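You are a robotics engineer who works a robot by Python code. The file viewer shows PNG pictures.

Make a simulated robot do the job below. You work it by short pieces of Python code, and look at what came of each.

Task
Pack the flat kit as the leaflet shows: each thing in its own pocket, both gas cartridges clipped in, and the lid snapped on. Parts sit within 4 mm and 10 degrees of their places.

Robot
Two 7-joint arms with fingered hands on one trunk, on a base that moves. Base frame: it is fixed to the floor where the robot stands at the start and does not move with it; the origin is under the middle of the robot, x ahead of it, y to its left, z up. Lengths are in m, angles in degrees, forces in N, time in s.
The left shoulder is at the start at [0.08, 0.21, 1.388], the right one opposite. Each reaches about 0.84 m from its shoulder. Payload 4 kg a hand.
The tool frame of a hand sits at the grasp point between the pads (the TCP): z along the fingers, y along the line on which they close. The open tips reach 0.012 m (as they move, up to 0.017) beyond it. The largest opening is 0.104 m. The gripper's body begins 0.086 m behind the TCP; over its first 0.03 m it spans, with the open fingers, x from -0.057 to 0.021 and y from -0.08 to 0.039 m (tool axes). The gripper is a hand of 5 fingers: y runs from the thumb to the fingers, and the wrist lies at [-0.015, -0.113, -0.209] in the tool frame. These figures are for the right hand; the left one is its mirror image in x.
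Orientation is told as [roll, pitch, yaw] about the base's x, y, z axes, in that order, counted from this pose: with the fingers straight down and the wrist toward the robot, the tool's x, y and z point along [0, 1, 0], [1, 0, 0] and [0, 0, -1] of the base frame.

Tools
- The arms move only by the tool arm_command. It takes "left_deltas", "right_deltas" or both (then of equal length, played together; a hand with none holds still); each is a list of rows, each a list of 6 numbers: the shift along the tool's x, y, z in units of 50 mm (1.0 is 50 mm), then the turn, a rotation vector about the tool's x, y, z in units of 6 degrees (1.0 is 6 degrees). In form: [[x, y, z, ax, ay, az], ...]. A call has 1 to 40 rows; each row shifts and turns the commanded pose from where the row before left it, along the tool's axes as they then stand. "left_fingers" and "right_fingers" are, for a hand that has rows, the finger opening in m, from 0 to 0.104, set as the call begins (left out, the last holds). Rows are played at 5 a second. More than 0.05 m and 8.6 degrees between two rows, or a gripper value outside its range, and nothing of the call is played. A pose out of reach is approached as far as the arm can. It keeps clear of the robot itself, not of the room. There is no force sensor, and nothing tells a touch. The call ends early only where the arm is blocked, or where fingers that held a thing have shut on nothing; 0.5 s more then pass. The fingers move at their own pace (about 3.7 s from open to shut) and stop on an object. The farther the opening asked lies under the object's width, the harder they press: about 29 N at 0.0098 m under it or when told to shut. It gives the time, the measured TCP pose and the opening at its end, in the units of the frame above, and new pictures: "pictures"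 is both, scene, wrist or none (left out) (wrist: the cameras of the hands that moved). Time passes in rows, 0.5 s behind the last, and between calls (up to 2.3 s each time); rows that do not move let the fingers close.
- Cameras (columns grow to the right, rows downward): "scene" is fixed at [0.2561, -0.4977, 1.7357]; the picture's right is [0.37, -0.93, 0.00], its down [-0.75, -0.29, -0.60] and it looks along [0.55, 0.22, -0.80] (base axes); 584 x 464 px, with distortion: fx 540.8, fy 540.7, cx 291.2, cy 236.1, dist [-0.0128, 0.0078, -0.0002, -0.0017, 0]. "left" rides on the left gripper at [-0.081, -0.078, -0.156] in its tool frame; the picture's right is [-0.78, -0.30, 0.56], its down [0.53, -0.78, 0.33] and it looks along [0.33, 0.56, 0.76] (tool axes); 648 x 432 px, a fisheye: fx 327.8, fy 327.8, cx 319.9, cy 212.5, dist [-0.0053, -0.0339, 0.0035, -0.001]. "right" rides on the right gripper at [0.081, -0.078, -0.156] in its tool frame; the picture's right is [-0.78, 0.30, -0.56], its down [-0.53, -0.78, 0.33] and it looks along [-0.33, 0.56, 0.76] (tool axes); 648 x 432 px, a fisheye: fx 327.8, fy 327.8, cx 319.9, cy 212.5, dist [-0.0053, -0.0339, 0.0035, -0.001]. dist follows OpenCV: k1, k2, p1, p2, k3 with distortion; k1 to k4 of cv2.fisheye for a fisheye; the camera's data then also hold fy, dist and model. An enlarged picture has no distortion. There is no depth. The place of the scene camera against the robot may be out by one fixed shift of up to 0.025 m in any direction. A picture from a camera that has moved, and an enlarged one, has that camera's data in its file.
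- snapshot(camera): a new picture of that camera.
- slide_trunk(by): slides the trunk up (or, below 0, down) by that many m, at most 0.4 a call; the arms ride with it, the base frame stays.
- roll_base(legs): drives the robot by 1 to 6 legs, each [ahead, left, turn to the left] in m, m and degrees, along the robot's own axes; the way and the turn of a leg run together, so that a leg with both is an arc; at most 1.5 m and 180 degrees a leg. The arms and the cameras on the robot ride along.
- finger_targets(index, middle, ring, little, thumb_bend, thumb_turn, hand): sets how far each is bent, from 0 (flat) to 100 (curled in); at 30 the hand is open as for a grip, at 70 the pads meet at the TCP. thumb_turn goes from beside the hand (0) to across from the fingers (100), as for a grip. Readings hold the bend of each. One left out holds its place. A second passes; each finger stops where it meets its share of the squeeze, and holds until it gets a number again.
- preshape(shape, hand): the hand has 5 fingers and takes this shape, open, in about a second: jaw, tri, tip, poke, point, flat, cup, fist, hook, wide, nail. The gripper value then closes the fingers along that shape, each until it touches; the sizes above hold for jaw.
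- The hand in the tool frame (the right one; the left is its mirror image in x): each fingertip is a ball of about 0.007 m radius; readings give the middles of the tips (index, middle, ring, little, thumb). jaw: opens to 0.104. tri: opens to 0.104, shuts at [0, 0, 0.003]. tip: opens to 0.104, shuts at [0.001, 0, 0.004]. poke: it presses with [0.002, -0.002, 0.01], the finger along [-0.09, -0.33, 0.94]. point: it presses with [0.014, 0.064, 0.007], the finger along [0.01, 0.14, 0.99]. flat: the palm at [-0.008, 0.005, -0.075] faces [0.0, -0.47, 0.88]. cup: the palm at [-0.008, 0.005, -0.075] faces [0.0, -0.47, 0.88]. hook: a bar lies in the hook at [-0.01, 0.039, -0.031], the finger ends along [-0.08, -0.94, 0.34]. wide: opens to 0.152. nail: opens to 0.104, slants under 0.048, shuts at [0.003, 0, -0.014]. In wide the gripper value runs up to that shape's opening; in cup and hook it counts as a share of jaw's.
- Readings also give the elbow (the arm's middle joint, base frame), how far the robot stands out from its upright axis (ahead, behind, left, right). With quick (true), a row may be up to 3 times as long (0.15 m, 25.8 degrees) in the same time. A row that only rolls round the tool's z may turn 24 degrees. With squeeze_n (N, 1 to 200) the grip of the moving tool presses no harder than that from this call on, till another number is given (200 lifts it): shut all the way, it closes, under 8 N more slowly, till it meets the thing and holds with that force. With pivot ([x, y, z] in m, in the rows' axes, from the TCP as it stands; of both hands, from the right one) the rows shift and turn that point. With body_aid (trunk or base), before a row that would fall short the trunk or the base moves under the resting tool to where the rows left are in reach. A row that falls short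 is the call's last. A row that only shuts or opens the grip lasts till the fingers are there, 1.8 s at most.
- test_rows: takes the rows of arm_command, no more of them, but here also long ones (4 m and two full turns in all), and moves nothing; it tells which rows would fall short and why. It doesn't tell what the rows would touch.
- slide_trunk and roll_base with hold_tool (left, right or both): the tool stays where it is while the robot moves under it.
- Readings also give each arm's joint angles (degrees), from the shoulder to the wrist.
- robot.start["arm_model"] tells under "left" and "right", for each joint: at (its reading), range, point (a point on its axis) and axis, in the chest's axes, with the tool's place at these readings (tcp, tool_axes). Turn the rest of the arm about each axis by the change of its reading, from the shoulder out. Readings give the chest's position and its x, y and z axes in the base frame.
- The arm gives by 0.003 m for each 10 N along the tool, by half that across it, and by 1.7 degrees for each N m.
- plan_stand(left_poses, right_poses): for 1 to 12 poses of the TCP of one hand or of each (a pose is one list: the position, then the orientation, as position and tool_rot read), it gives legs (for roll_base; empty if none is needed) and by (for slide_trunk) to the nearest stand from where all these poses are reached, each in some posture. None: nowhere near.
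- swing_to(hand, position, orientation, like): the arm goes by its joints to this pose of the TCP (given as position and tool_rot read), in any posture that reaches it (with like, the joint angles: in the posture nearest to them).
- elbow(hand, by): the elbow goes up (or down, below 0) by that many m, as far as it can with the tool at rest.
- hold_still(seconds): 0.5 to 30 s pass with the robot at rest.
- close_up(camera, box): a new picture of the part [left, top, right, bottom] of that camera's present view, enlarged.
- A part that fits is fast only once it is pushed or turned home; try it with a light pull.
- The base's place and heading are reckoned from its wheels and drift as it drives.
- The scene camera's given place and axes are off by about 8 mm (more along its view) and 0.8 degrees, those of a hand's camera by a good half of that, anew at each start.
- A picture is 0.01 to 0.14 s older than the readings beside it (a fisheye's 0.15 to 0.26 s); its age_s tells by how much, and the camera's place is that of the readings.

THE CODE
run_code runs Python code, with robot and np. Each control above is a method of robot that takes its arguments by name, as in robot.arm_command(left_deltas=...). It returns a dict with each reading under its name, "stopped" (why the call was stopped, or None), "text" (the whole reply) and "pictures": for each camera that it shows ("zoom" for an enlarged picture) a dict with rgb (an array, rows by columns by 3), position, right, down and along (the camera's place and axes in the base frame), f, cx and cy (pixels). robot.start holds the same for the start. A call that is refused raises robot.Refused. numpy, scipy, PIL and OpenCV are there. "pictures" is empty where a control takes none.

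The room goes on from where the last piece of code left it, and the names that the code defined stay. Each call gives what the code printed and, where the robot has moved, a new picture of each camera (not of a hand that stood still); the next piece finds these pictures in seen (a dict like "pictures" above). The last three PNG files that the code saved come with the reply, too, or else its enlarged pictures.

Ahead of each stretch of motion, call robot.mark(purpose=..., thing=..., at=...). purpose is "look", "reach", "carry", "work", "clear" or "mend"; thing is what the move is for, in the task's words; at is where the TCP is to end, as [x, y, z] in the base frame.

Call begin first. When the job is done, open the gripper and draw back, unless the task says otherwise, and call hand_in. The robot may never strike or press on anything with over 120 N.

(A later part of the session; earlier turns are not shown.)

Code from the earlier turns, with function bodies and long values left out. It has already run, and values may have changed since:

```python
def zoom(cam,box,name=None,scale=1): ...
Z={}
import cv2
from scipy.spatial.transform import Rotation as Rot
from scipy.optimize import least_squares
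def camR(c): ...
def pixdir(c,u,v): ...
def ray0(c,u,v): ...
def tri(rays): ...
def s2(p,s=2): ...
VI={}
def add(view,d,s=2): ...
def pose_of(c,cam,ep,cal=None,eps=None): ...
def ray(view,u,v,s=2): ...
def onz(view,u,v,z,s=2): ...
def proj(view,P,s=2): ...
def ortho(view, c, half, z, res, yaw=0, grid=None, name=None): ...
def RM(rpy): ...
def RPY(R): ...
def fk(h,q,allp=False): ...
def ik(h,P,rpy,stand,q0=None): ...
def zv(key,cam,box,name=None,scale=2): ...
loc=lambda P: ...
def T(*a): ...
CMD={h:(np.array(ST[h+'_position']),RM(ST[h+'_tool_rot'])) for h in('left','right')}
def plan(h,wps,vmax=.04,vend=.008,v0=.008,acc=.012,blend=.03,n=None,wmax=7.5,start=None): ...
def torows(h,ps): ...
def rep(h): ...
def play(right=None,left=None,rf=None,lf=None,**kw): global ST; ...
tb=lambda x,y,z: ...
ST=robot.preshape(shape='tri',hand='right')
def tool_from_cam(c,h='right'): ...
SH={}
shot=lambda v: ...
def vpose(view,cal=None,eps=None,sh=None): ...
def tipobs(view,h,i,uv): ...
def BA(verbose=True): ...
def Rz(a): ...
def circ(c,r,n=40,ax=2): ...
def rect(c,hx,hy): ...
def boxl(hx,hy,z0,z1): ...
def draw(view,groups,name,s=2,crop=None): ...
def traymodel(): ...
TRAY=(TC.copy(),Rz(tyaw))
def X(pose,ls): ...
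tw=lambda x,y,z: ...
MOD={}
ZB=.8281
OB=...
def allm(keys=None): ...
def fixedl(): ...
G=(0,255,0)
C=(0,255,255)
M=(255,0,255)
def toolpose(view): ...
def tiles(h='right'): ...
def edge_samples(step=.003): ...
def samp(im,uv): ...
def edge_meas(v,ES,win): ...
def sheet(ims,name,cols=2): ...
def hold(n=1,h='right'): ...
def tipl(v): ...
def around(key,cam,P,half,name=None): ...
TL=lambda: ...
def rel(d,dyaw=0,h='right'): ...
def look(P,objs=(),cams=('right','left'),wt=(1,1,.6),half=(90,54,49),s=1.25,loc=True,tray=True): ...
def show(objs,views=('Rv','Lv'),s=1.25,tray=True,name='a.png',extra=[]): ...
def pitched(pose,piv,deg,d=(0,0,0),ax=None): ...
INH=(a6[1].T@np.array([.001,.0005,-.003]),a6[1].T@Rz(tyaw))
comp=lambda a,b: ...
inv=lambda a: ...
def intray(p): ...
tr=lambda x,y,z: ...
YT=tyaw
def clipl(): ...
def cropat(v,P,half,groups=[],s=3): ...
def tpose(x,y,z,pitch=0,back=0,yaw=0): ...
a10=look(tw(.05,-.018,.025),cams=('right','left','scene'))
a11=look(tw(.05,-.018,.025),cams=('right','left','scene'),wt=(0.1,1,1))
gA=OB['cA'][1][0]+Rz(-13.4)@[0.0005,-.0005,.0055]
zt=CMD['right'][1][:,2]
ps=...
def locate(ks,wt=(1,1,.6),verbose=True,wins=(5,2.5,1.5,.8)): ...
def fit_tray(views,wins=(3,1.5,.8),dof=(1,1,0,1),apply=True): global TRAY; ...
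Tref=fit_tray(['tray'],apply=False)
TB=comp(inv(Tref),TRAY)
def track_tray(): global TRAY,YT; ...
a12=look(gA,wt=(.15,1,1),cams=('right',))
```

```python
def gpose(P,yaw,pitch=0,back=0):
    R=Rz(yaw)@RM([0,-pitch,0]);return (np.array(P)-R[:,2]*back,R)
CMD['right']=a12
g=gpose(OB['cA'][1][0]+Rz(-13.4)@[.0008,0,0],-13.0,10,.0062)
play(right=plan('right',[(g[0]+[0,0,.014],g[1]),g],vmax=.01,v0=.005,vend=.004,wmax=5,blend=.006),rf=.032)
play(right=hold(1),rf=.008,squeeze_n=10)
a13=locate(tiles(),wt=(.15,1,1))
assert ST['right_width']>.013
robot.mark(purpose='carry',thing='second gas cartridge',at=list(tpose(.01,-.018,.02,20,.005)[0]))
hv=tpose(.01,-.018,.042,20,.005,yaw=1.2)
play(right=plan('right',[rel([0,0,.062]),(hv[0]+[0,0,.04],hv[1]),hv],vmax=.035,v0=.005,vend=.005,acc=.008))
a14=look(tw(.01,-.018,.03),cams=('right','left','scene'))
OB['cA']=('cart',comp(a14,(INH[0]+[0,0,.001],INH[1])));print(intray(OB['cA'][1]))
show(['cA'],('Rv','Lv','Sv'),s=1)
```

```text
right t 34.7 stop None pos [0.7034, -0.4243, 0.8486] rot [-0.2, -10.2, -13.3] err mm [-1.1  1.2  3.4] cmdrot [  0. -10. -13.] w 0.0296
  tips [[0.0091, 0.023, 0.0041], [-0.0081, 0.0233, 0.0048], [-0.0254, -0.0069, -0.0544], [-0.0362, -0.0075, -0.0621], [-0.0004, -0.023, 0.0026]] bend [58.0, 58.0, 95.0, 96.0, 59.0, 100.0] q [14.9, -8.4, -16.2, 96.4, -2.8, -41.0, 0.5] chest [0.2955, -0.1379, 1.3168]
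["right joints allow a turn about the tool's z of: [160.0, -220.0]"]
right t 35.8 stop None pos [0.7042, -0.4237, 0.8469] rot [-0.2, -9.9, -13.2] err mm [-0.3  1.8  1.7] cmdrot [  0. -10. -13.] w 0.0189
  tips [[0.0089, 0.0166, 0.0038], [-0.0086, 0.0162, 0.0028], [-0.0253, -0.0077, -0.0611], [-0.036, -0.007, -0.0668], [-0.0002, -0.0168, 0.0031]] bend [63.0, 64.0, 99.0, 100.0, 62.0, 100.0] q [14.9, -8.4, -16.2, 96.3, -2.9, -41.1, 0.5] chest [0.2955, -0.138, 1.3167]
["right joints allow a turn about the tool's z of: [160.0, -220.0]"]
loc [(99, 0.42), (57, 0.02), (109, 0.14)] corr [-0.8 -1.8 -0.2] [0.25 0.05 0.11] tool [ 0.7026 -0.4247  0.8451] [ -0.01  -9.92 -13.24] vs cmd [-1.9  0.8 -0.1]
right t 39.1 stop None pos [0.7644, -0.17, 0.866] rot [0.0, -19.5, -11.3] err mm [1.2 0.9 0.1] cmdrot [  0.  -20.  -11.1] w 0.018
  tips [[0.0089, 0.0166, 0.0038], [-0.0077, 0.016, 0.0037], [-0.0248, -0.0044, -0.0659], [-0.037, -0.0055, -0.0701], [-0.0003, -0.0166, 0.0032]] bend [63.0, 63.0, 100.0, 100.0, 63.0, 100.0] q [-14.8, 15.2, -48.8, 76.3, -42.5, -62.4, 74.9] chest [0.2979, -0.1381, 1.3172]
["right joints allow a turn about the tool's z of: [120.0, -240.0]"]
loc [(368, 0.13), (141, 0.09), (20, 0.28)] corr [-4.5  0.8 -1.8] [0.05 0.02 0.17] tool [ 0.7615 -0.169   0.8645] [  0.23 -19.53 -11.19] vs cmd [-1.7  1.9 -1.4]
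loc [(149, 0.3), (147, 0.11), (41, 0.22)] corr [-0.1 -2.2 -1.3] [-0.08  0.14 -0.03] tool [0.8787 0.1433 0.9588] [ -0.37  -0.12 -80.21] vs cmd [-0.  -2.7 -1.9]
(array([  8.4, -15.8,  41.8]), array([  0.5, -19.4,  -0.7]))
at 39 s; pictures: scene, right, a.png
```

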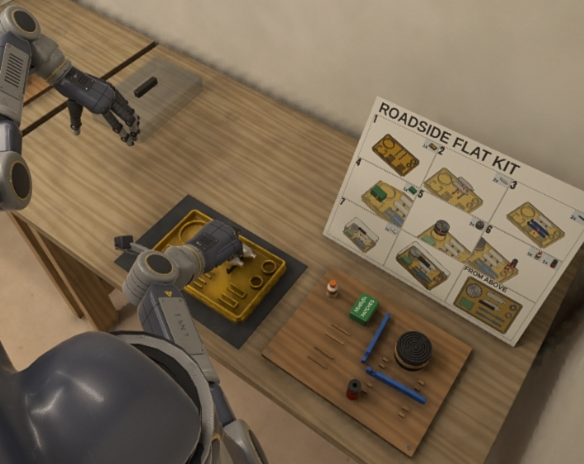

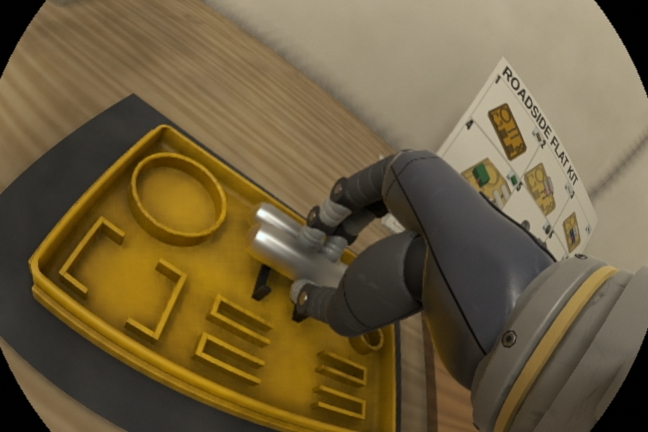

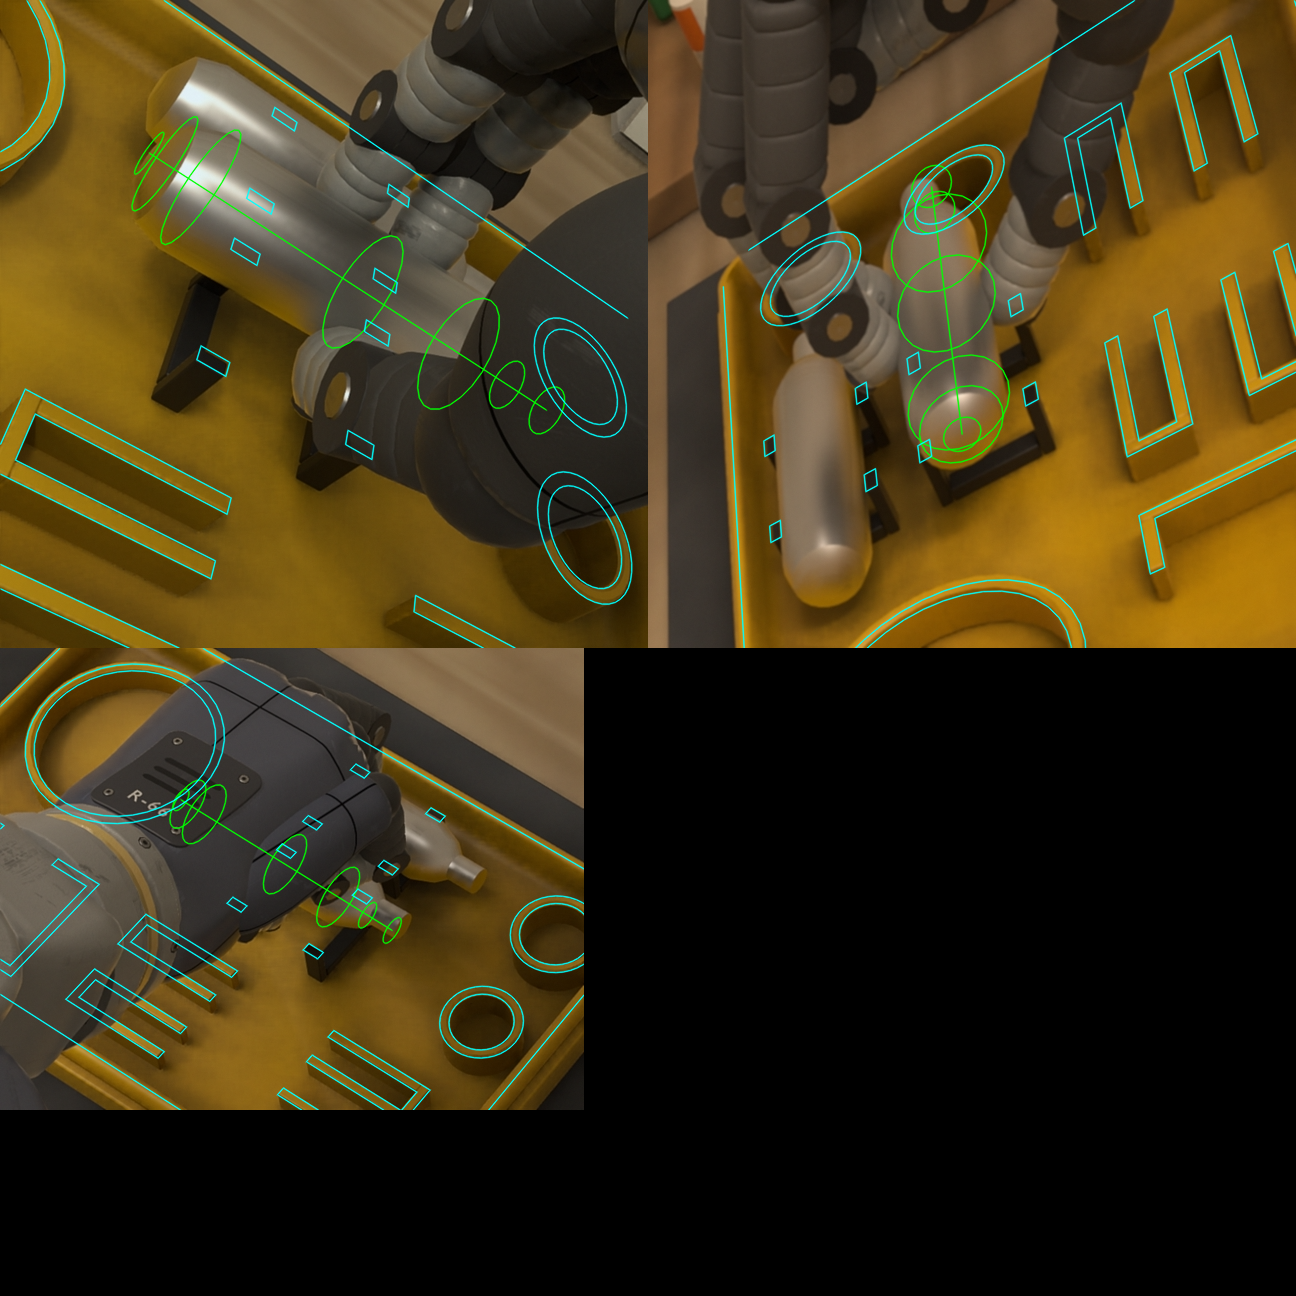

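```python
def setob(k,x,y,z,rx=0,ry=0,rz=0):
    OB[k]=(OB[k][0],comp(TRAY,(np.array([x,y,z])/1000,Rot.from_euler('xyz',[rx,ry,rz],degrees=True).as_matrix())))
def crops(k,views=('Rv','Lv','Sv'),half=(300,300),s=(1.3,1.8,2.5),name='a.png',off=(0,0,0),tray=False):
    P=OB[k][1][0]+OB[k][1][1]@np.array(off)
    sheet([cropat(v,P,half,[(allm([k]),G)]+([(TL(),C)] if tray else []),s=sc) for v,sc in zip(views,s)],name,cols=len(views))
setob('cA',10.6,-17.0,40.5,0,0,.3);crops('cA')
```

```text
at 39 s; pictures: a.png
```

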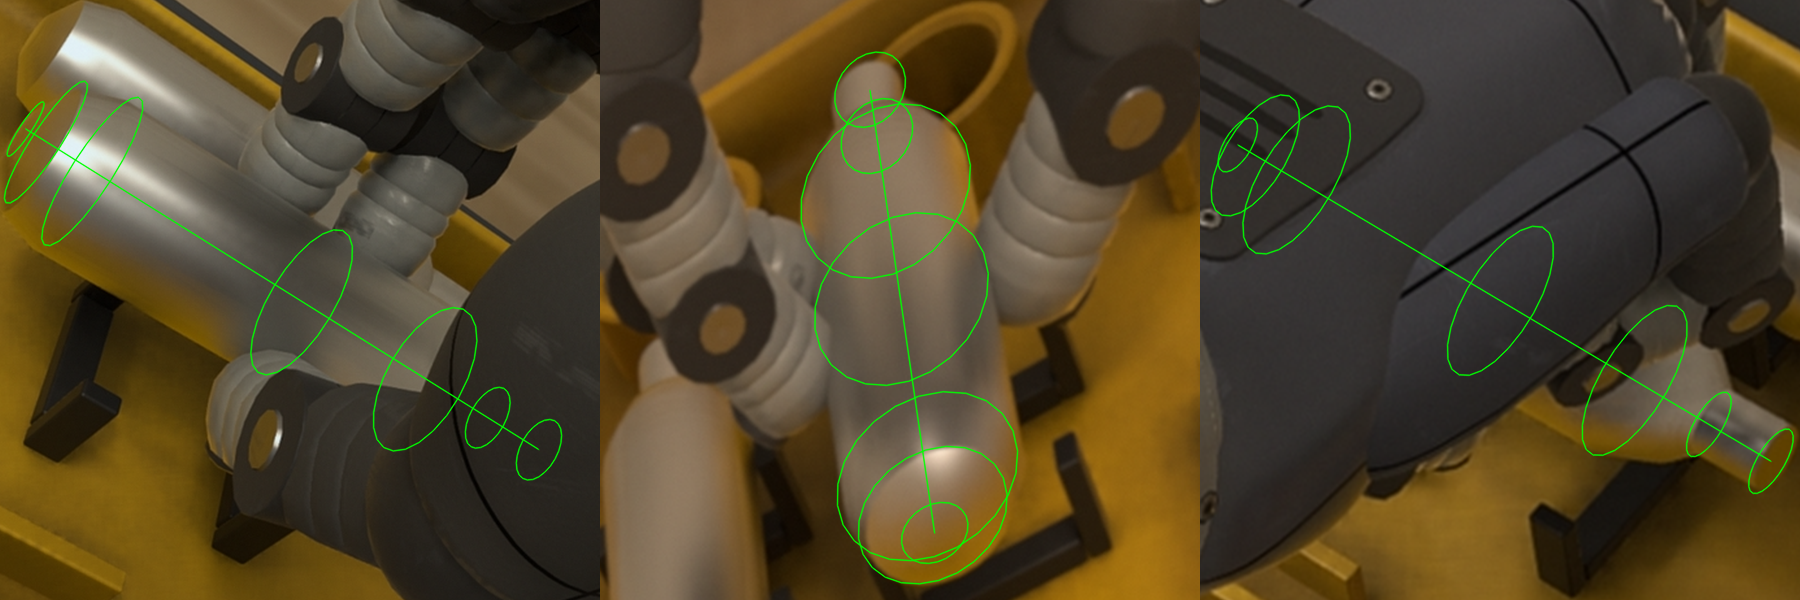

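```python
play(right=plan('right',[rel(tr(-.0005,-.0003,-.007),-.6),rel(tr(-.0005,-.0003,-.0198),-.6)],vmax=.006,v0=.003,vend=.002,acc=.002,blend=.003))
a15=look(tw(.01,-.018,.02),cams=('right',));print(intray(a14),intray(a15))
robot.mark(purpose='work',thing='second gas cartridge',at=list(CMD['right'][0]-[0,0,.007]))
play(right=[rel([0,0,-z]) for z in(.002,.004,.006,.007,.007)])
a16=look(tw(.01,-.018,.02),cams=('right','left','scene'));print(intray(a16))
setob('cA',10,-18,20);crops('cA')
```

```text
right t 40.4 stop None pos [0.7632, -0.1699, 0.8464] rot [0.0, -19.5, -11.8] err mm [0.5 1.2 0.3] cmdrot [ -0.  -20.  -11.7] w 0.0181
  tips [[0.0089, 0.0166, 0.0038], [-0.0077, 0.016, 0.0037], [-0.0248, -0.0044, -0.0659], [-0.037, -0.0055, -0.0701], [0.0013, -0.016, 0.0023]] bend [63.0, 64.0, 100.0, 100.0, 63.0, 100.0] q [-15.9, 15.5, -48.9, 72.3, -43.9, -61.0, 78.8] chest [0.2979, -0.1382, 1.3172]
["right joints allow a turn about the tool's z of: [110.0, -230.0]"]
loc [(364, 0.13), (99, 0.14), (10, 0.33)] corr [-2.2 -1.5 -0.5] [0.08 0.05 0.12] tool [ 0.7607 -0.1693  0.8462] [  0.16 -19.41 -11.74] vs cmd [-2.   1.8  0.1]
(array([  6.2, -16.5,  45.3]), array([160.5,  -0.2,  91.2])) (array([  5.5, -17. ,  27. ]), array([160.6,  -0.2,  90.6]))
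right t 41.5 stop None pos [0.7632, -0.168, 0.8444] rot [0.3, -19.8, -11.7] err mm [0.5 3.1 5.3] cmdrot [ -0.  -20.  -11.7] w 0.0186
  tips [[0.0089, 0.0166, 0.0038], [-0.0077, 0.016, 0.0037], [-0.0248, -0.0044, -0.0659], [-0.037, -0.0055, -0.0701], [0.0013, -0.016, 0.0023]] bend [63.0, 64.0, 100.0, 100.0, 63.0, 100.0] q [-16.0, 15.5, -48.9, 71.7, -44.6, -60.3, 79.7] chest [0.2961, -0.136, 1.3175]
["right joints allow a turn about the tool's z of: [110.0, -230.0]"]
loc [(356, 0.11), (81, 0.15), (9, 0.21)] corr [-2.7 -0.4 -1.8] [0.21 0.12 0.24] tool [ 0.7614 -0.1686  0.8434] [  0.39 -19.84 -11.66] vs cmd [-1.2  2.5  4.3]
loc [(167, 0.28), (156, 0.11), (41, 0.16)] corr [-0.2 -2.1 -1.2] [-0.08  0.11 -0.04] tool [0.8781 0.1432 0.9592] [ -0.31  -0.13 -80.23] vs cmd [-0.6 -2.7 -1.5]
(array([  6. , -16.2,  24.2]), array([160.2,  -0.4,  90.8]))
at 42 s; pictures: scene, right, a.png
```

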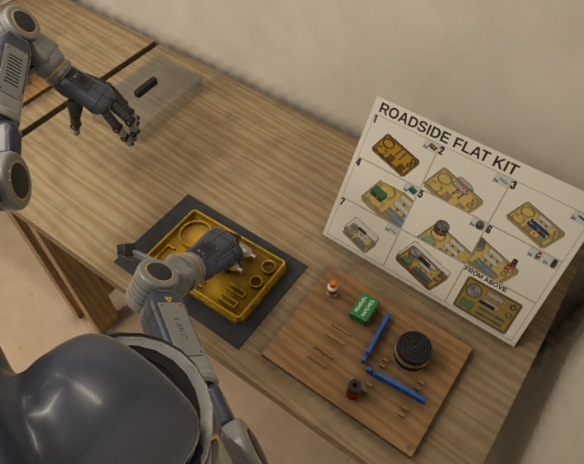

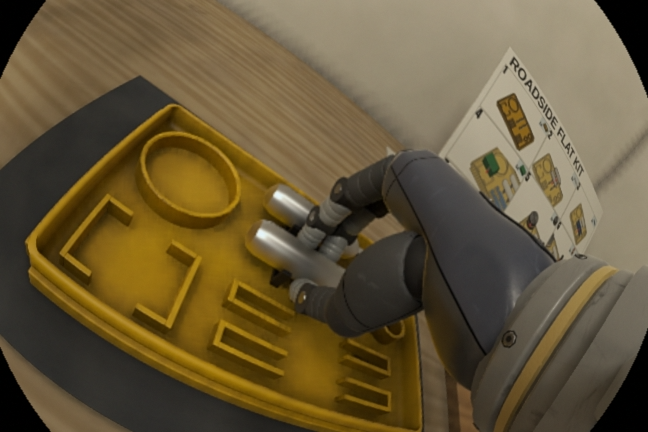

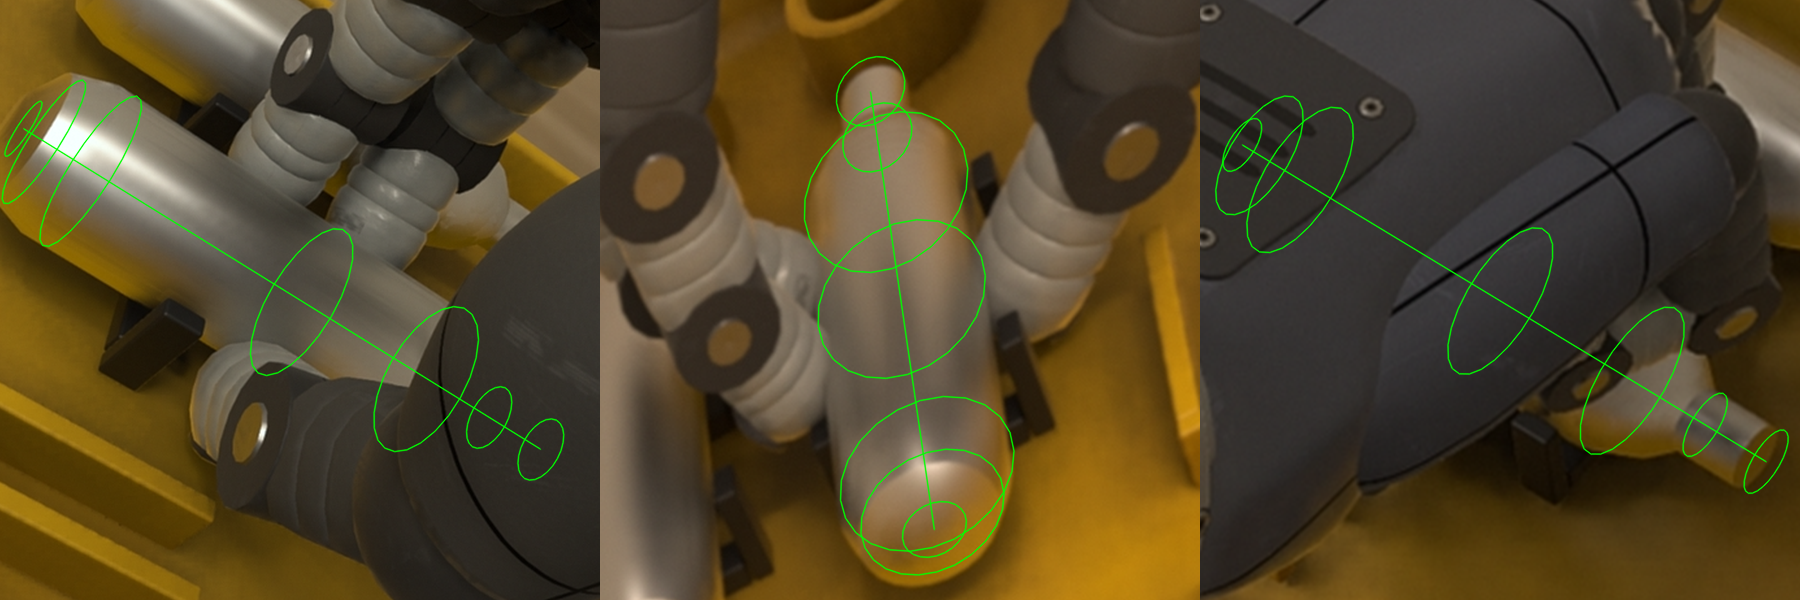

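```python
for k in 'RLS': Z[k+'pre']=Z[k+'v'];VI[k+'pre']=VI[k+'v']
play(right=[rel([0,0,z]) for z in(.003,.006,.008,.0095)])
around('Sv','scene',tw(.01,-.018,.02),49);around('Lv','left',tw(.01,-.018,.02),54);around('Rv','right',tw(.01,-.018,.02),90)
locate(tiles('left'),wt=(0,1,1))
show(['cA'],('Lpre','Lv','Spre','Sv'),s=1)
```

```text
right t 42.5 stop None pos [0.7635, -0.1705, 0.8485] rot [-0.1, -19.4, -11.8] err mm [ 0.8  0.6 -0.1] cmdrot [ -0.  -20.  -11.7] w 0.0167
  tips [[0.0089, 0.0166, 0.0038], [-0.0077, 0.016, 0.0037], [-0.0248, -0.0044, -0.0659], [-0.037, -0.0055, -0.0701], [0.0012, -0.0166, 0.003]] bend [63.0, 64.0, 100.0, 100.0, 64.0, 100.0] q [-15.9, 15.5, -48.7, 72.8, -43.8, -61.1, 78.3] chest [0.2974, -0.1364, 1.3165]
["right joints allow a turn about the tool's z of: [110.0, -230.0]"]
loc [(156, 0.36), (140, 0.1), (43, 0.21)] corr [ 0.3 -2.1 -1.3] [-0.06  0.16 -0.04] tool [0.8791 0.1432 0.959 ] [ -0.38  -0.1  -80.21] vs cmd [ 0.3 -2.7 -1.6]
at 43 s; pictures: scene, right, a.png
```

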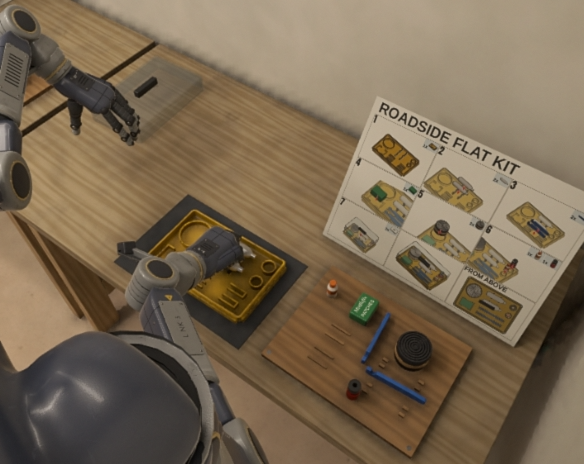

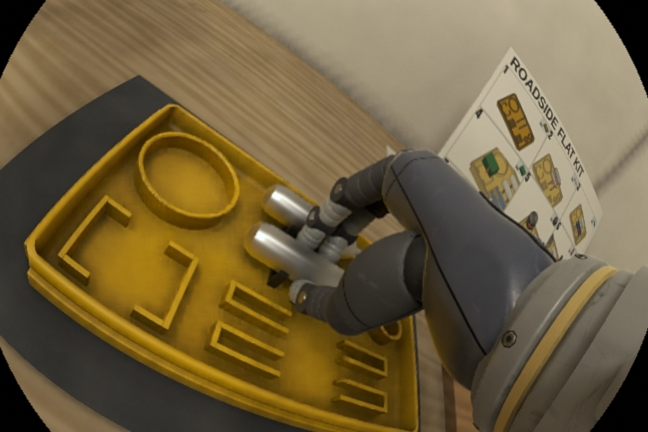

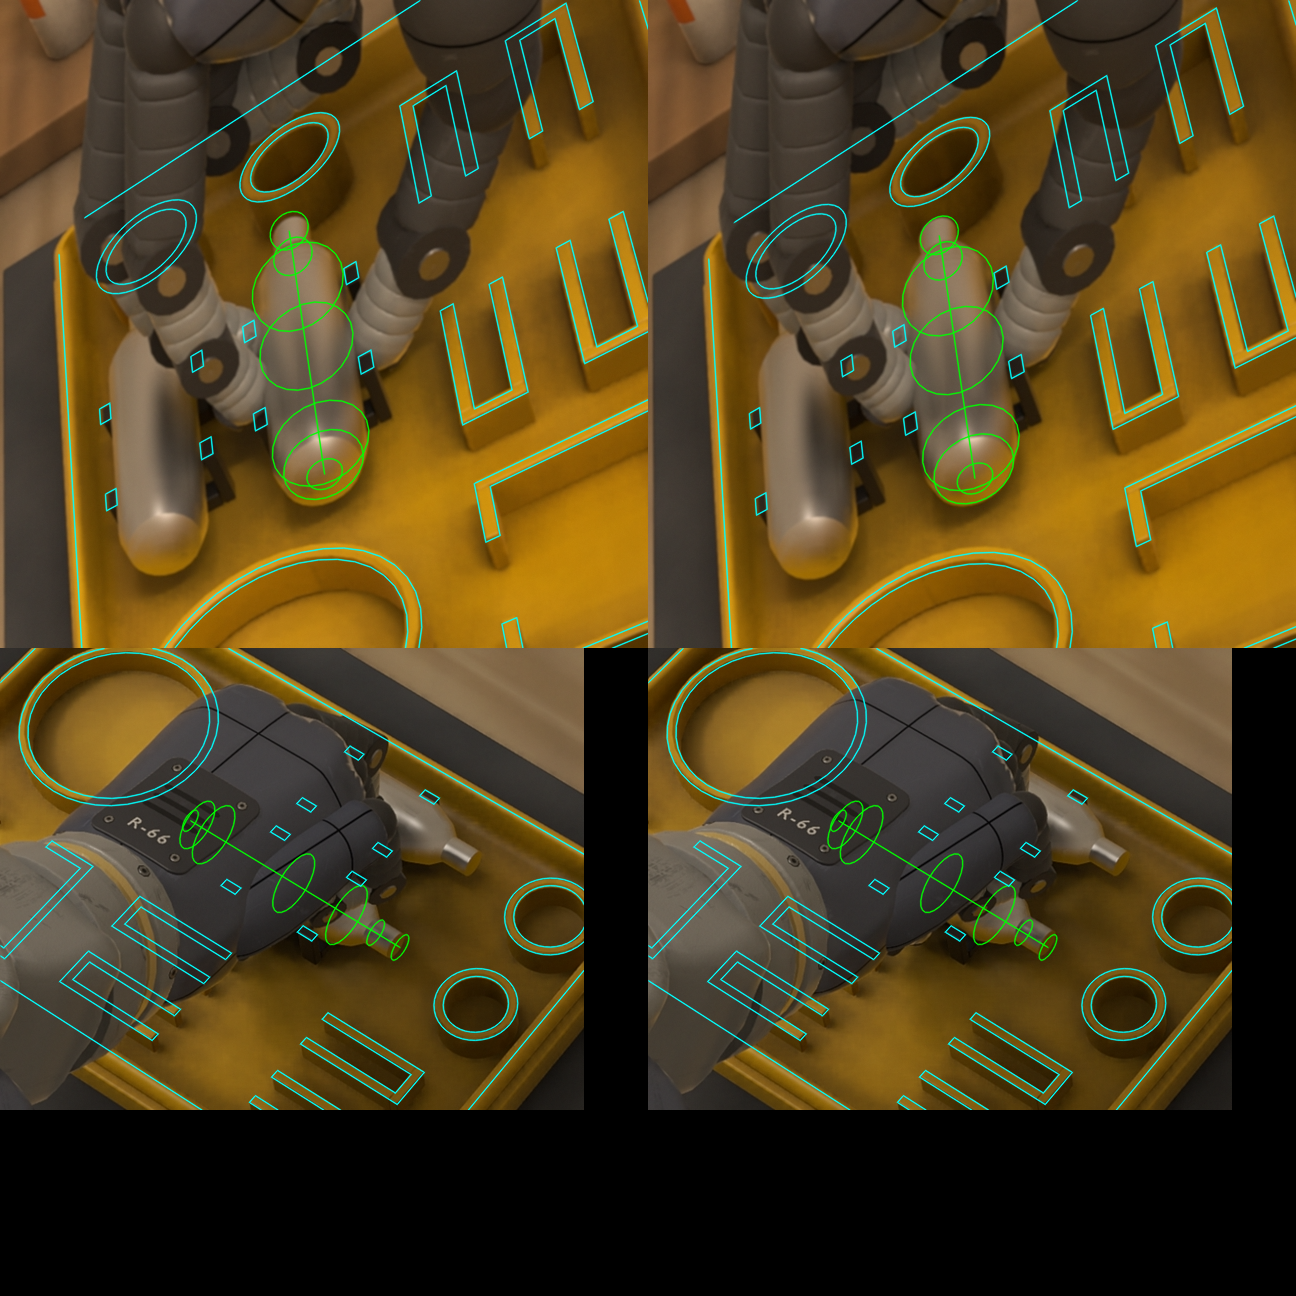

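```python
play(right=[rel([0,0,z]) for z in(.001,.002,.003)])
around('Sv','scene',tw(.01,-.018,.02),49);around('Lv','left',tw(.01,-.018,.02),54)
locate(tiles('left'),wt=(0,1,1))
show(['cA'],('Lv','Sv'),s=1.2)
```

```text
right t 43.2 stop None pos [0.7636, -0.1686, 0.851] rot [0.0, -19.6, -11.9] err mm [ 0.9  2.5 -0.6] cmdrot [ -0.  -20.  -11.7] w 0.0167
  tips [[0.0089, 0.0166, 0.0038], [-0.0077, 0.016, 0.0037], [-0.0248, -0.0044, -0.0659], [-0.037, -0.0055, -0.0701], [0.0012, -0.0166, 0.003]] bend [63.0, 64.0, 100.0, 100.0, 64.0, 100.0] q [-15.9, 15.4, -48.6, 73.3, -43.7, -61.5, 77.9] chest [0.2974, -0.1364, 1.3166]
["right joints allow a turn about the tool's z of: [110.0, -230.0]"]
loc [(156, 0.38), (143, 0.1), (49, 0.18)] corr [-0.4 -2.3 -1.3] [-0.08  0.08 -0.01] tool [0.8786 0.1432 0.959 ] [ -0.31  -0.13 -80.19] vs cmd [-0.2 -2.8 -1.7]
at 43 s; pictures: scene, a.png
```

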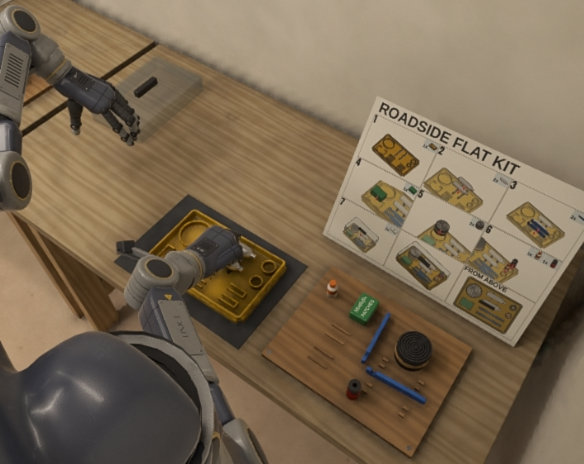

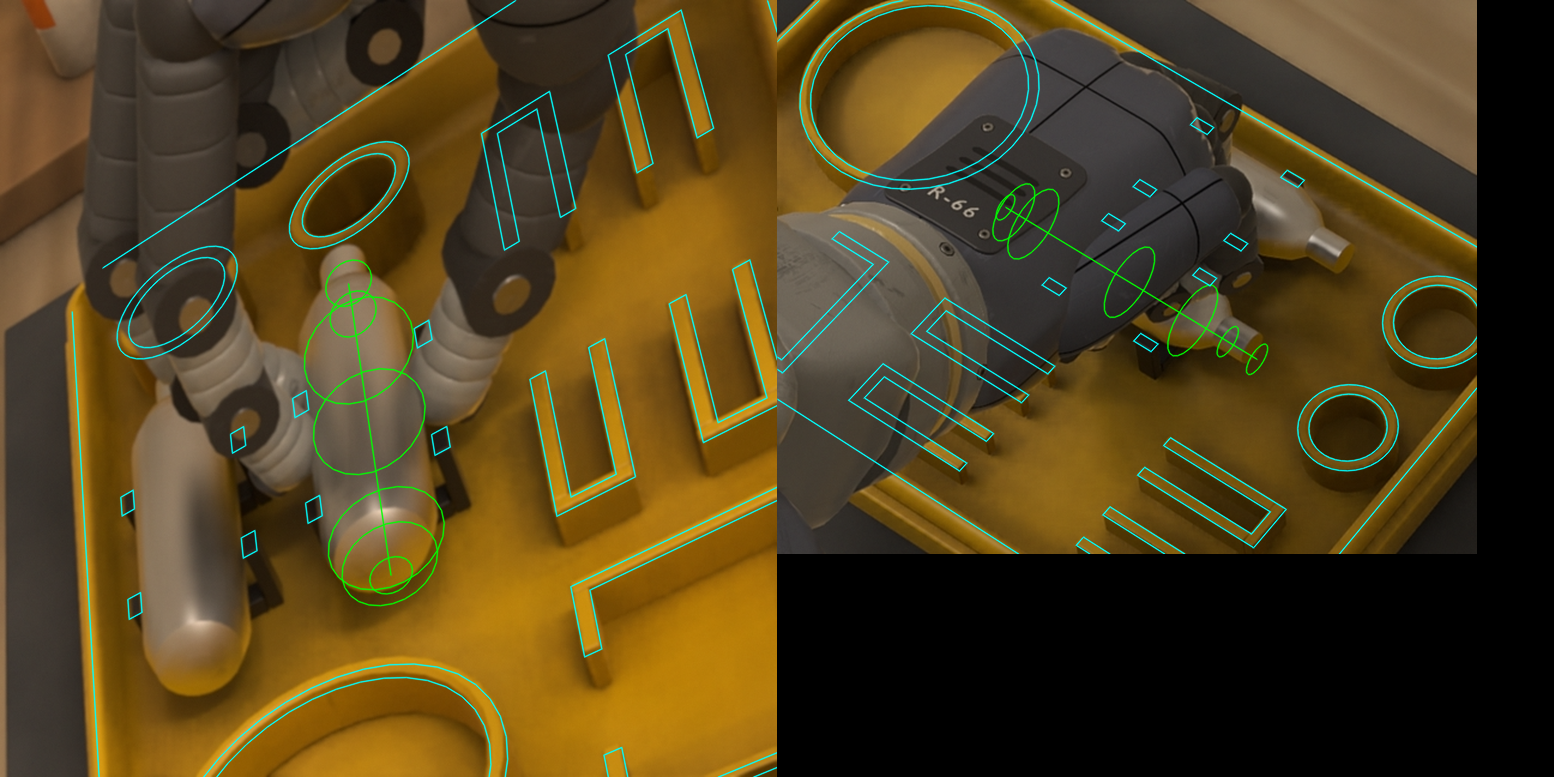

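```python
robot.mark(purpose='work',thing='second gas cartridge',at=list(tw(.01,-.018,.031)))
play(right=[rel([0,0,z]) for z in(.003,.007,.011,.012,.010,.006,.002,-.001,-.003,-.004)])
play(right=hold(4)+[rel([0,0,z]) for z in(.003,.008,.014,.019,.022)],rf=.027)
a17=look(tw(.01,-.018,.02),cams=('right','left','scene'));print(intray(a17))
crops('cA',tray=True)
```

```text
right t 45.4 stop None pos [0.763, -0.1709, 0.8481] rot [0.0, -19.6, -11.9] err mm [0.3 0.2 0.5] cmdrot [ -0.  -20.  -11.7] w 0.0167
  tips [[0.0089, 0.0166, 0.0038], [-0.0077, 0.016, 0.0037], [-0.0248, -0.0044, -0.0659], [-0.037, -0.0055, -0.0701], [0.0012, -0.0161, 0.0033]] bend [63.0, 64.0, 100.0, 100.0, 64.0, 100.0] q [-16.0, 15.2, -48.4, 72.8, -44.0, -61.0, 78.4] chest [0.2975, -0.1364, 1.3166]
["right joints allow a turn about the tool's z of: [110.0, -230.0]"]
right t 48.1 stop None pos [0.7638, -0.1703, 0.8696] rot [0.0, -19.6, -11.9] err mm [1.1 0.8 0. ] cmdrot [ -0.  -20.  -11.7] w 0.0259
  tips [[0.0092, 0.0195, 0.0042], [-0.0081, 0.02, 0.0037], [-0.0257, -0.0066, -0.0556], [-0.0367, -0.0092, -0.0623], [0.0, -0.021, 0.0022]] bend [59.0, 60.0, 95.0, 96.0, 60.0, 100.0] q [-15.7, 15.3, -47.9, 76.7, -42.3, -63.3, 74.6] chest [0.2973, -0.1364, 1.3166]
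["right joints allow a turn about the tool's z of: [120.0, -240.0]"]
loc [(361, 0.13), (165, 0.1), (18, 0.33)] corr [-4.2 -1.1 -2.7] [ 0.1  -0.03  0.2 ] tool [ 0.761  -0.1699  0.8662] [  0.18 -19.49 -11.72] vs cmd [-1.6  1.2 -3.4]
loc [(165, 0.35), (147, 0.11), (39, 0.23)] corr [-0.3 -2.2 -1.2] [-0.08  0.09 -0.01] tool [0.8786 0.1433 0.959 ] [ -0.31  -0.13 -80.19] vs cmd [-0.2 -2.7 -1.7]
(array([  5.9, -17.5,  47. ]), array([160.5,  -0.2,  90.6]))
at 48 s; pictures: scene, right, a.png
```

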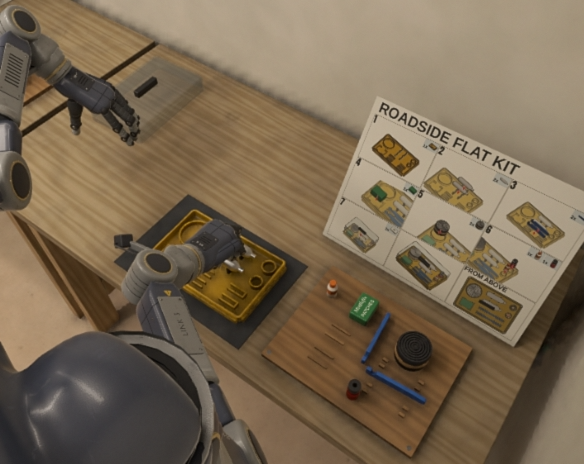

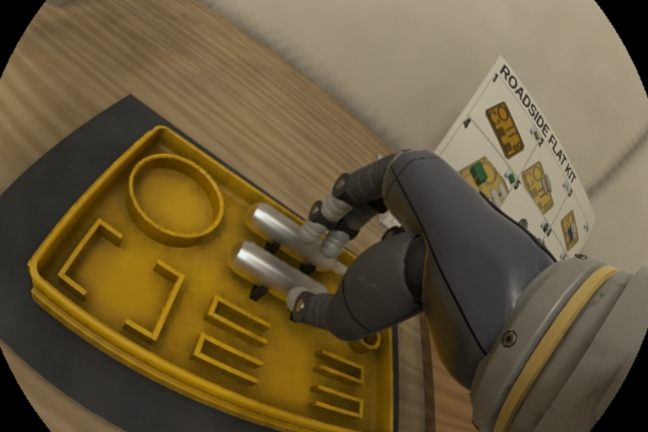

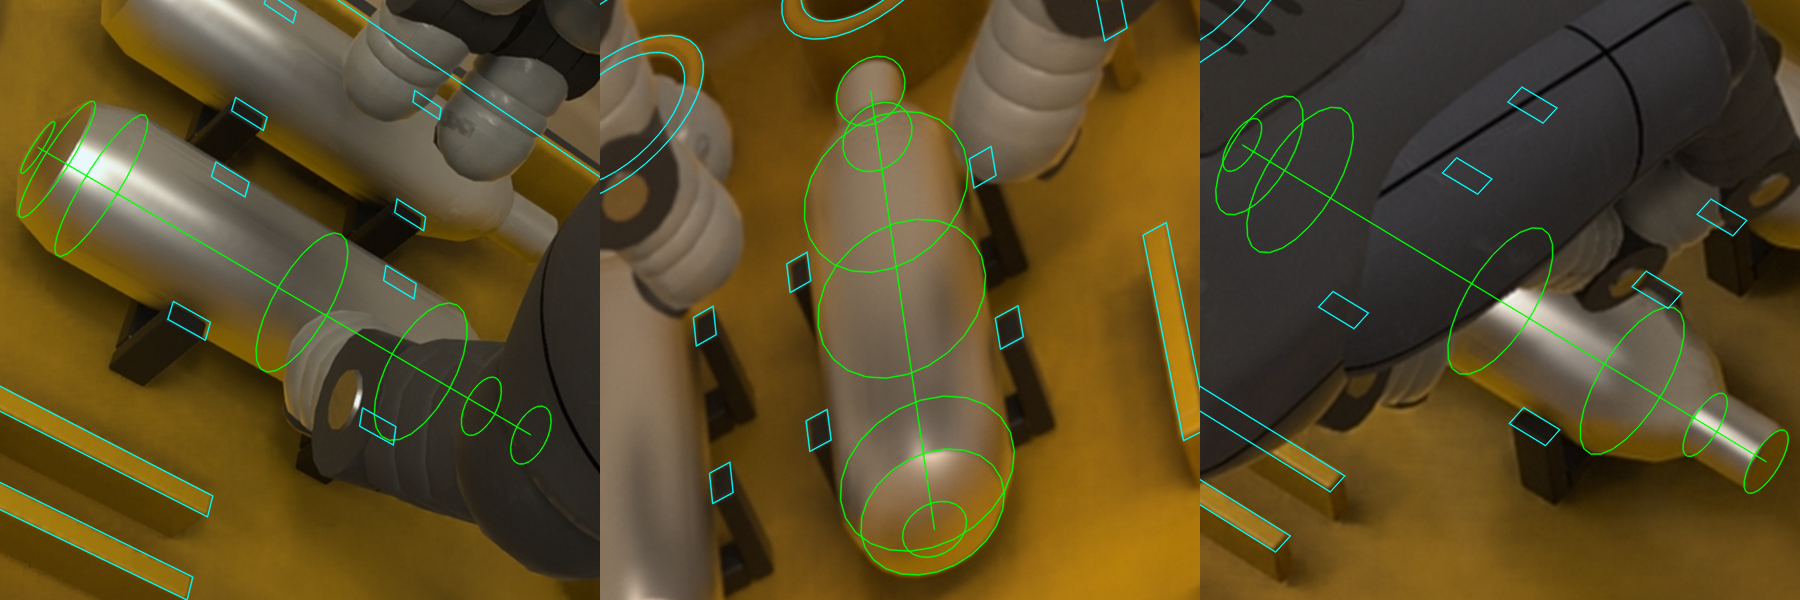

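```python
CMD['right']=(a17[0]+[0,0,.0007],a17[1])
ps=plan('right',[tpose(.009,-.018,.048)],n=7)+[tpose(.009,-.018,z) for z in(.045,.042,.039,.036,.033,.031,.031)]
play(right=ps,rf=.002,squeeze_n=25)
a18=locate(tiles());print(intray(a18))
play(right=plan('right',[tpose(.009,-.018,.046)],n=3))
ps=plan('right',[tpose(.0085,-.018,.02,20,.024),tpose(.0085,-.018,.02,20,.0065)],vmax=.008,v0=.004,vend=.003,wmax=4.5,blend=.006)
play(right=ps,rf=.028)
a19=locate(tiles());print(intray(a19))
play(right=hold(1),rf=.008,squeeze_n=5)
around('Spre','scene',tw(.01,-.018,.02),49)
play(right=[rel([0,0,z]) for z in(.001,.0025,.004,.005)])
around('Sv','scene',tw(.01,-.018,.02),49)
show(['cA'],('Spre','Sv'),s=1.3)
```

```text
right t 51.2 stop None pos [0.7676, -0.1711, 0.8622] rot [-0.1, -0.5, -12.6] err mm [ 3.7 -0.  12. ] cmdrot [  0.    0.  -12.3] w 0.0
  tips [[0.0093, 0.0016, 0.0042], [-0.0087, 0.0037, 0.0031], [-0.0252, -0.0065, -0.0587], [-0.0362, -0.0082, -0.0649], [-0.001, -0.0054, 0.0012]] bend [71.0, 71.0, 97.0, 98.0, 71.0, 100.0] q [-18.0, 25.5, -41.2, 72.5, -15.4, -71.5, 60.0] chest [0.2941, -0.1362, 1.3179]
["right joints allow a turn about the tool's z of: [80.0, -140.0]"]
loc [(273, 0.18), (206, 0.12), (15, 0.46)] corr [-2.4 -0.3 -0.9] [ 0.2  -0.11  0.09] tool [ 0.7658 -0.17    0.861 ] [  0.03  -0.62 -12.52] vs cmd [ 1.9  1.  10.8]
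(array([ 10.7, -16.6,  41.8]), array([179.4,  -0. ,  89.8]))
right t 52.3 stop None pos [0.7654, -0.1696, 0.8684] rot [-0.3, -0.1, -12.7] err mm [1.5 1.5 3.2] cmdrot [  0.    0.  -12.3] w 0.0
  tips [[0.0086, 0.0031, 0.0048], [-0.0083, 0.0044, 0.0027], [-0.0252, -0.0065, -0.0587], [-0.0362, -0.0082, -0.0649], [-0.0004, -0.0039, 0.002]] bend [71.0, 71.0, 98.0, 98.0, 70.0, 100.0] q [-17.9, 25.3, -41.0, 74.1, -15.3, -73.2, 59.3] chest [0.2971, -0.1375, 1.3187]
["right joints allow a turn about the tool's z of: [90.0, -140.0]"]
right t 54.2 stop None pos [0.7639, -0.1718, 0.8477] rot [-0.5, -20.3, -12.6] err mm [ 2.6 -1.3  2.4] cmdrot [  0.  -20.  -12.3] w 0.0282
  tips [[0.009, 0.0214, 0.0046], [-0.0082, 0.0207, 0.0045], [-0.0247, -0.0073, -0.0548], [-0.0365, -0.0079, -0.0626], [-0.0003, -0.0222, 0.0028]] bend [59.0, 59.0, 95.0, 96.0, 59.0, 100.0] q [-17.9, 15.2, -47.0, 72.1, -45.6, -61.9, 79.7] chest [0.297, -0.1375, 1.3187]
["right joints allow a turn about the tool's z of: [110.0, -230.0]"]
loc [(355, 0.13), (86, 0.14), (11, 0.34)] corr [-2.5 -0.5 -2.6] [0.21 0.05 0.19] tool [ 0.7609 -0.1706  0.8459] [ -0.21 -20.18 -12.53] vs cmd [-0.3 -0.1  0.6]
(array([  6. , -18.2,  26.7]), array([159.8,   0.2,  89.7]))
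right t 55.3 stop None pos [0.7636, -0.1715, 0.8476] rot [-0.4, -20.2, -12.5] err mm [ 2.3 -1.   2.3] cmdrot [  0.  -20.  -12.3] w 0.0154
  tips [[0.0097, 0.0148, 0.0059], [-0.0091, 0.0167, 0.0038], [-0.0251, -0.0074, -0.0591], [-0.036, -0.0075, -0.0647], [-0.0005, -0.0177, 0.0033]] bend [63.0, 63.0, 98.0, 99.0, 64.0, 100.0] q [-17.9, 15.3, -47.0, 72.1, -45.6, -61.9, 79.7] chest [0.2966, -0.1374, 1.3187]
["right joints allow a turn about the tool's z of: [110.0, -230.0]"]
right t 56.6 stop None pos [0.7641, -0.1702, 0.8539] rot [-0.4, -20.3, -12.6] err mm [2.8 0.3 3.6] cmdrot [  0.  -20.  -12.3] w 0.0152
  tips [[0.0082, 0.0139, 0.0042], [-0.0087, 0.0142, 0.0027], [-0.0247, -0.0049, -0.064], [-0.0376, -0.0058, -0.0691], [-0.0001, -0.0162, 0.0028]] bend [65.0, 65.0, 100.0, 100.0, 63.0, 100.0] q [-17.9, 15.3, -46.9, 72.9, -45.2, -62.4, 78.9] chest [0.2966, -0.1374, 1.3188]
["right joints allow a turn about the tool's z of: [110.0, -230.0]"]
at 57 s; pictures: scene, right, a.png
```

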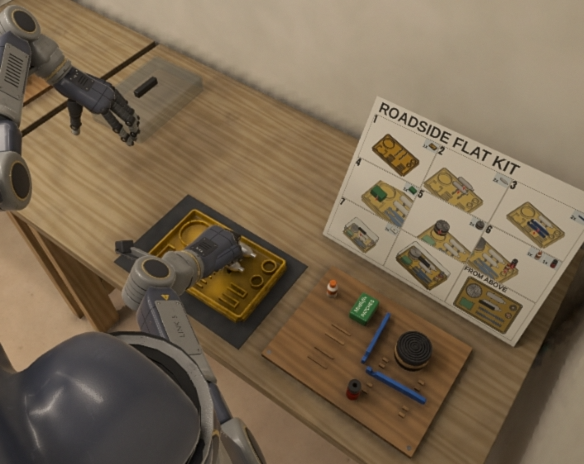

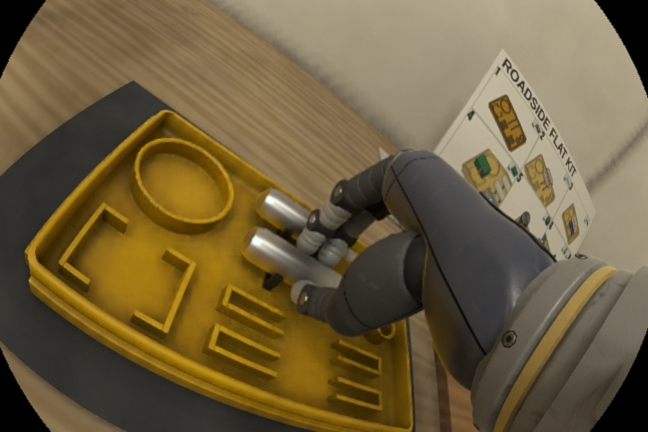

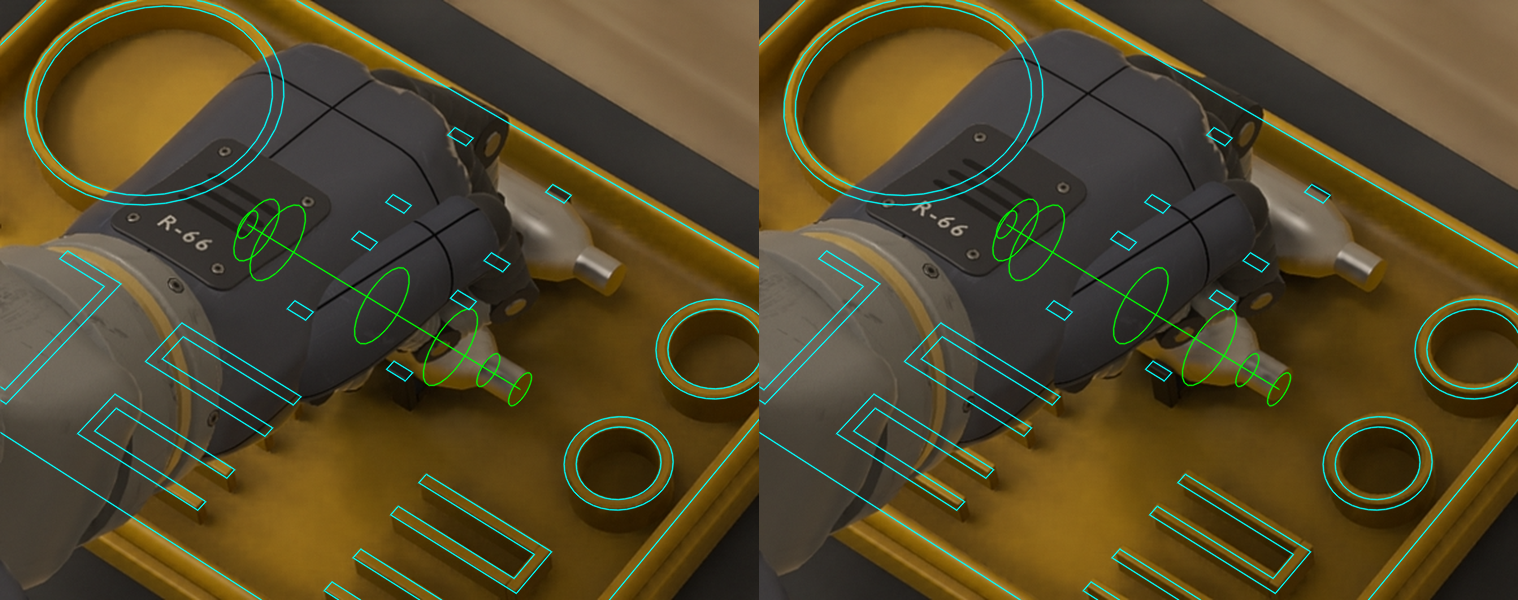

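```python
around('SlA','scene',OB['lA'][1][0]+[0,0,.01],49);around('SlB','scene',OB['lB'][1][0]+[0,0,.01],49)
from scipy import ndimage as ndi
def cmask(v,col):
    im=Z[v]['rgb'].astype(float);im=cv2.resize(im,None,fx=2,fy=2,interpolation=cv2.INTER_CUBIC);r,g,b=im[...,0],im[...,1],im[...,2]
    if col=='blue': return (b-r>6)&(b>g)&(b>1.25*r)
    if col=='green': return (g-r>2)&(g>1.25*b)
def contour(v,col,P):
    m=cmask(v,col);m=ndi.binary_fill_holes(ndi.binary_closing(m,iterations=2));lab,n=ndi.label(m);u=proj(v,P,2)[0]
    idx=ndi.distance_transform_edt(lab==0,return_distances=False,return_indices=True)
    l=lab[tuple(idx[:,int(u[1]),int(u[0])])];c=cv2.findContours((lab==l).astype('uint8'),cv2.RETR_EXTERNAL,cv2.CHAIN_APPROX_NONE)[0][0][:,0].astype(float)
    return c
def hull_res(v,V,r,c):
    uv=proj(v,V,2);p,R=vpose(v);d=V-p;d/=np.linalg.norm(d,axis=1)[:,None]
    a=np.cross(d,[0,0,1.]);a/=np.linalg.norm(a,axis=1)[:,None];b=np.cross(d,a);t=np.linspace(0,2*np.pi,12,endpoint=False)
    W=(V[:,None]+r*(a[:,None]*np.cos(t)[None,:,None]+b[:,None]*np.sin(t)[None,:,None])).reshape(-1,3)
    from scipy.spatial import ConvexHull
    E=ConvexHull(proj(v,W,2)).equations
    sc=np.linalg.norm(proj(v,V+a*.001,2)-uv,axis=1).mean()
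    return ((c@E[:,:2].T+E[:,2]).max(1)+.5)/sc
def levV(L,Hh,t,r,ta,tb_,tl):
    pr=np.array([[L-r,r+.002],[L-r,Hh-r-.002],[L-r-.002,Hh-r],[-L+tl,Hh-r],[-L+r,Hh-ta-r],[-L+r,tb_+r],[-L+r+.004,r],[L-r-.002,r]])
    return np.vstack([np.c_[[s*(t-r)]*len(pr),pr] for s in(1,-1)])
data=[(k,v,contour(v,'blue',OB[k][1][0]+[0,0,.012])[::4]) for k,vs in(('lA',['SlA','R1board','Rboard','Lboard']),('lB',['SlB','R1board'])) for v in vs]
def f(x):
    V=levV(x[6],x[7],x[8],.001,x[9],x[10],.02);ps={'lA':(np.array([x[0],x[1],ZB]),Rz(x[2]*1000)),'lB':(np.array([x[3],x[4],ZB]),Rz(x[5]*1000))}
    return np.concatenate([hull_res(v,X(ps[k],[V])[0],.001,c)*(.3 if v[0]=='L' else 1) for k,v,c in data])
s=least_squares(f,[.7195,-.4918,.0815,.648,-.5478,-.0087,.055,.018,.003,.004,.003],loss='cauchy',f_scale=.3,x_scale=.001);print(s.x,np.median(np.abs(s.fun)));xl=s.x
datab=[(v,contour(v,'green',OB['box'][1][0]+[0,0,.012])[::4]) for v in ['SlA','R1board','Rboard','Lboard']]
boxV=lambda a,b,h,r:np.array([[i*(a-r),j*(b-r),k] for i in(1,-1) for j in(1,-1) for k in(r,h-r)])
def f(x):
    V=boxV(*x[3:7]);ps=(np.array([x[0],x[1],ZB]),Rz(x[2]*1000))
    return np.concatenate([hull_res(v,X(ps,[V])[0],x[6],c)*(.3 if v[0]=='L' else 1) for v,c in datab])
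s=least_squares(f,[.7668,-.4553,.0792,.018,.026,.021,.002],loss='cauchy',f_scale=.3,x_scale=.001);print(s.x,np.median(np.abs(s.fun)));xb=s.x
L_,H_,t_=xl[6:9]
prof=np.array([[L_,.0025],[L_,H_-.0025],[L_-.0025,H_],[.046,H_],[.046,H_-.006],[.040,H_-.006],[.036,H_],[-L_+.02,H_],[-L_,H_-xl[9]],[-L_,xl[10]],[-L_+.004,0],[L_-.0025,0],[L_,.0025]])
MOD['lever']=[np.c_[[s*t_]*len(prof),prof] for s in(1,-1)];MOD['box']=boxl(xb[3],xb[4],0,xb[5])
OB['lA']=('lever',(np.array([xl[0],xl[1],ZB]),Rz(xl[2]*1000)));OB['lB']=('lever',(np.array([xl[3],xl[4],ZB]),Rz(xl[5]*1000)));OB['box']=('box',(np.array([xb[0],xb[1],ZB]),Rz(xb[2]*1000)))
sheet([draw('SlA',[(allm(['lA','lB','box']),G)],None,s=1.4),draw('R1board',[(allm(['lA','lB','box']),G)],None,s=2,crop=(550,350,1250,1000))],'a.png')
```

```text
[ 0.7187 -0.4914  0.0815  0.6477 -0.5479 -0.0094  0.0548  0.0209  0.0025  0.0038  0.0022] 0.13676886504753716
[ 0.7651 -0.454   0.0787  0.017   0.0251  0.0237  0.0028] 0.21366484337742303
at 57 s; pictures: a.png
```

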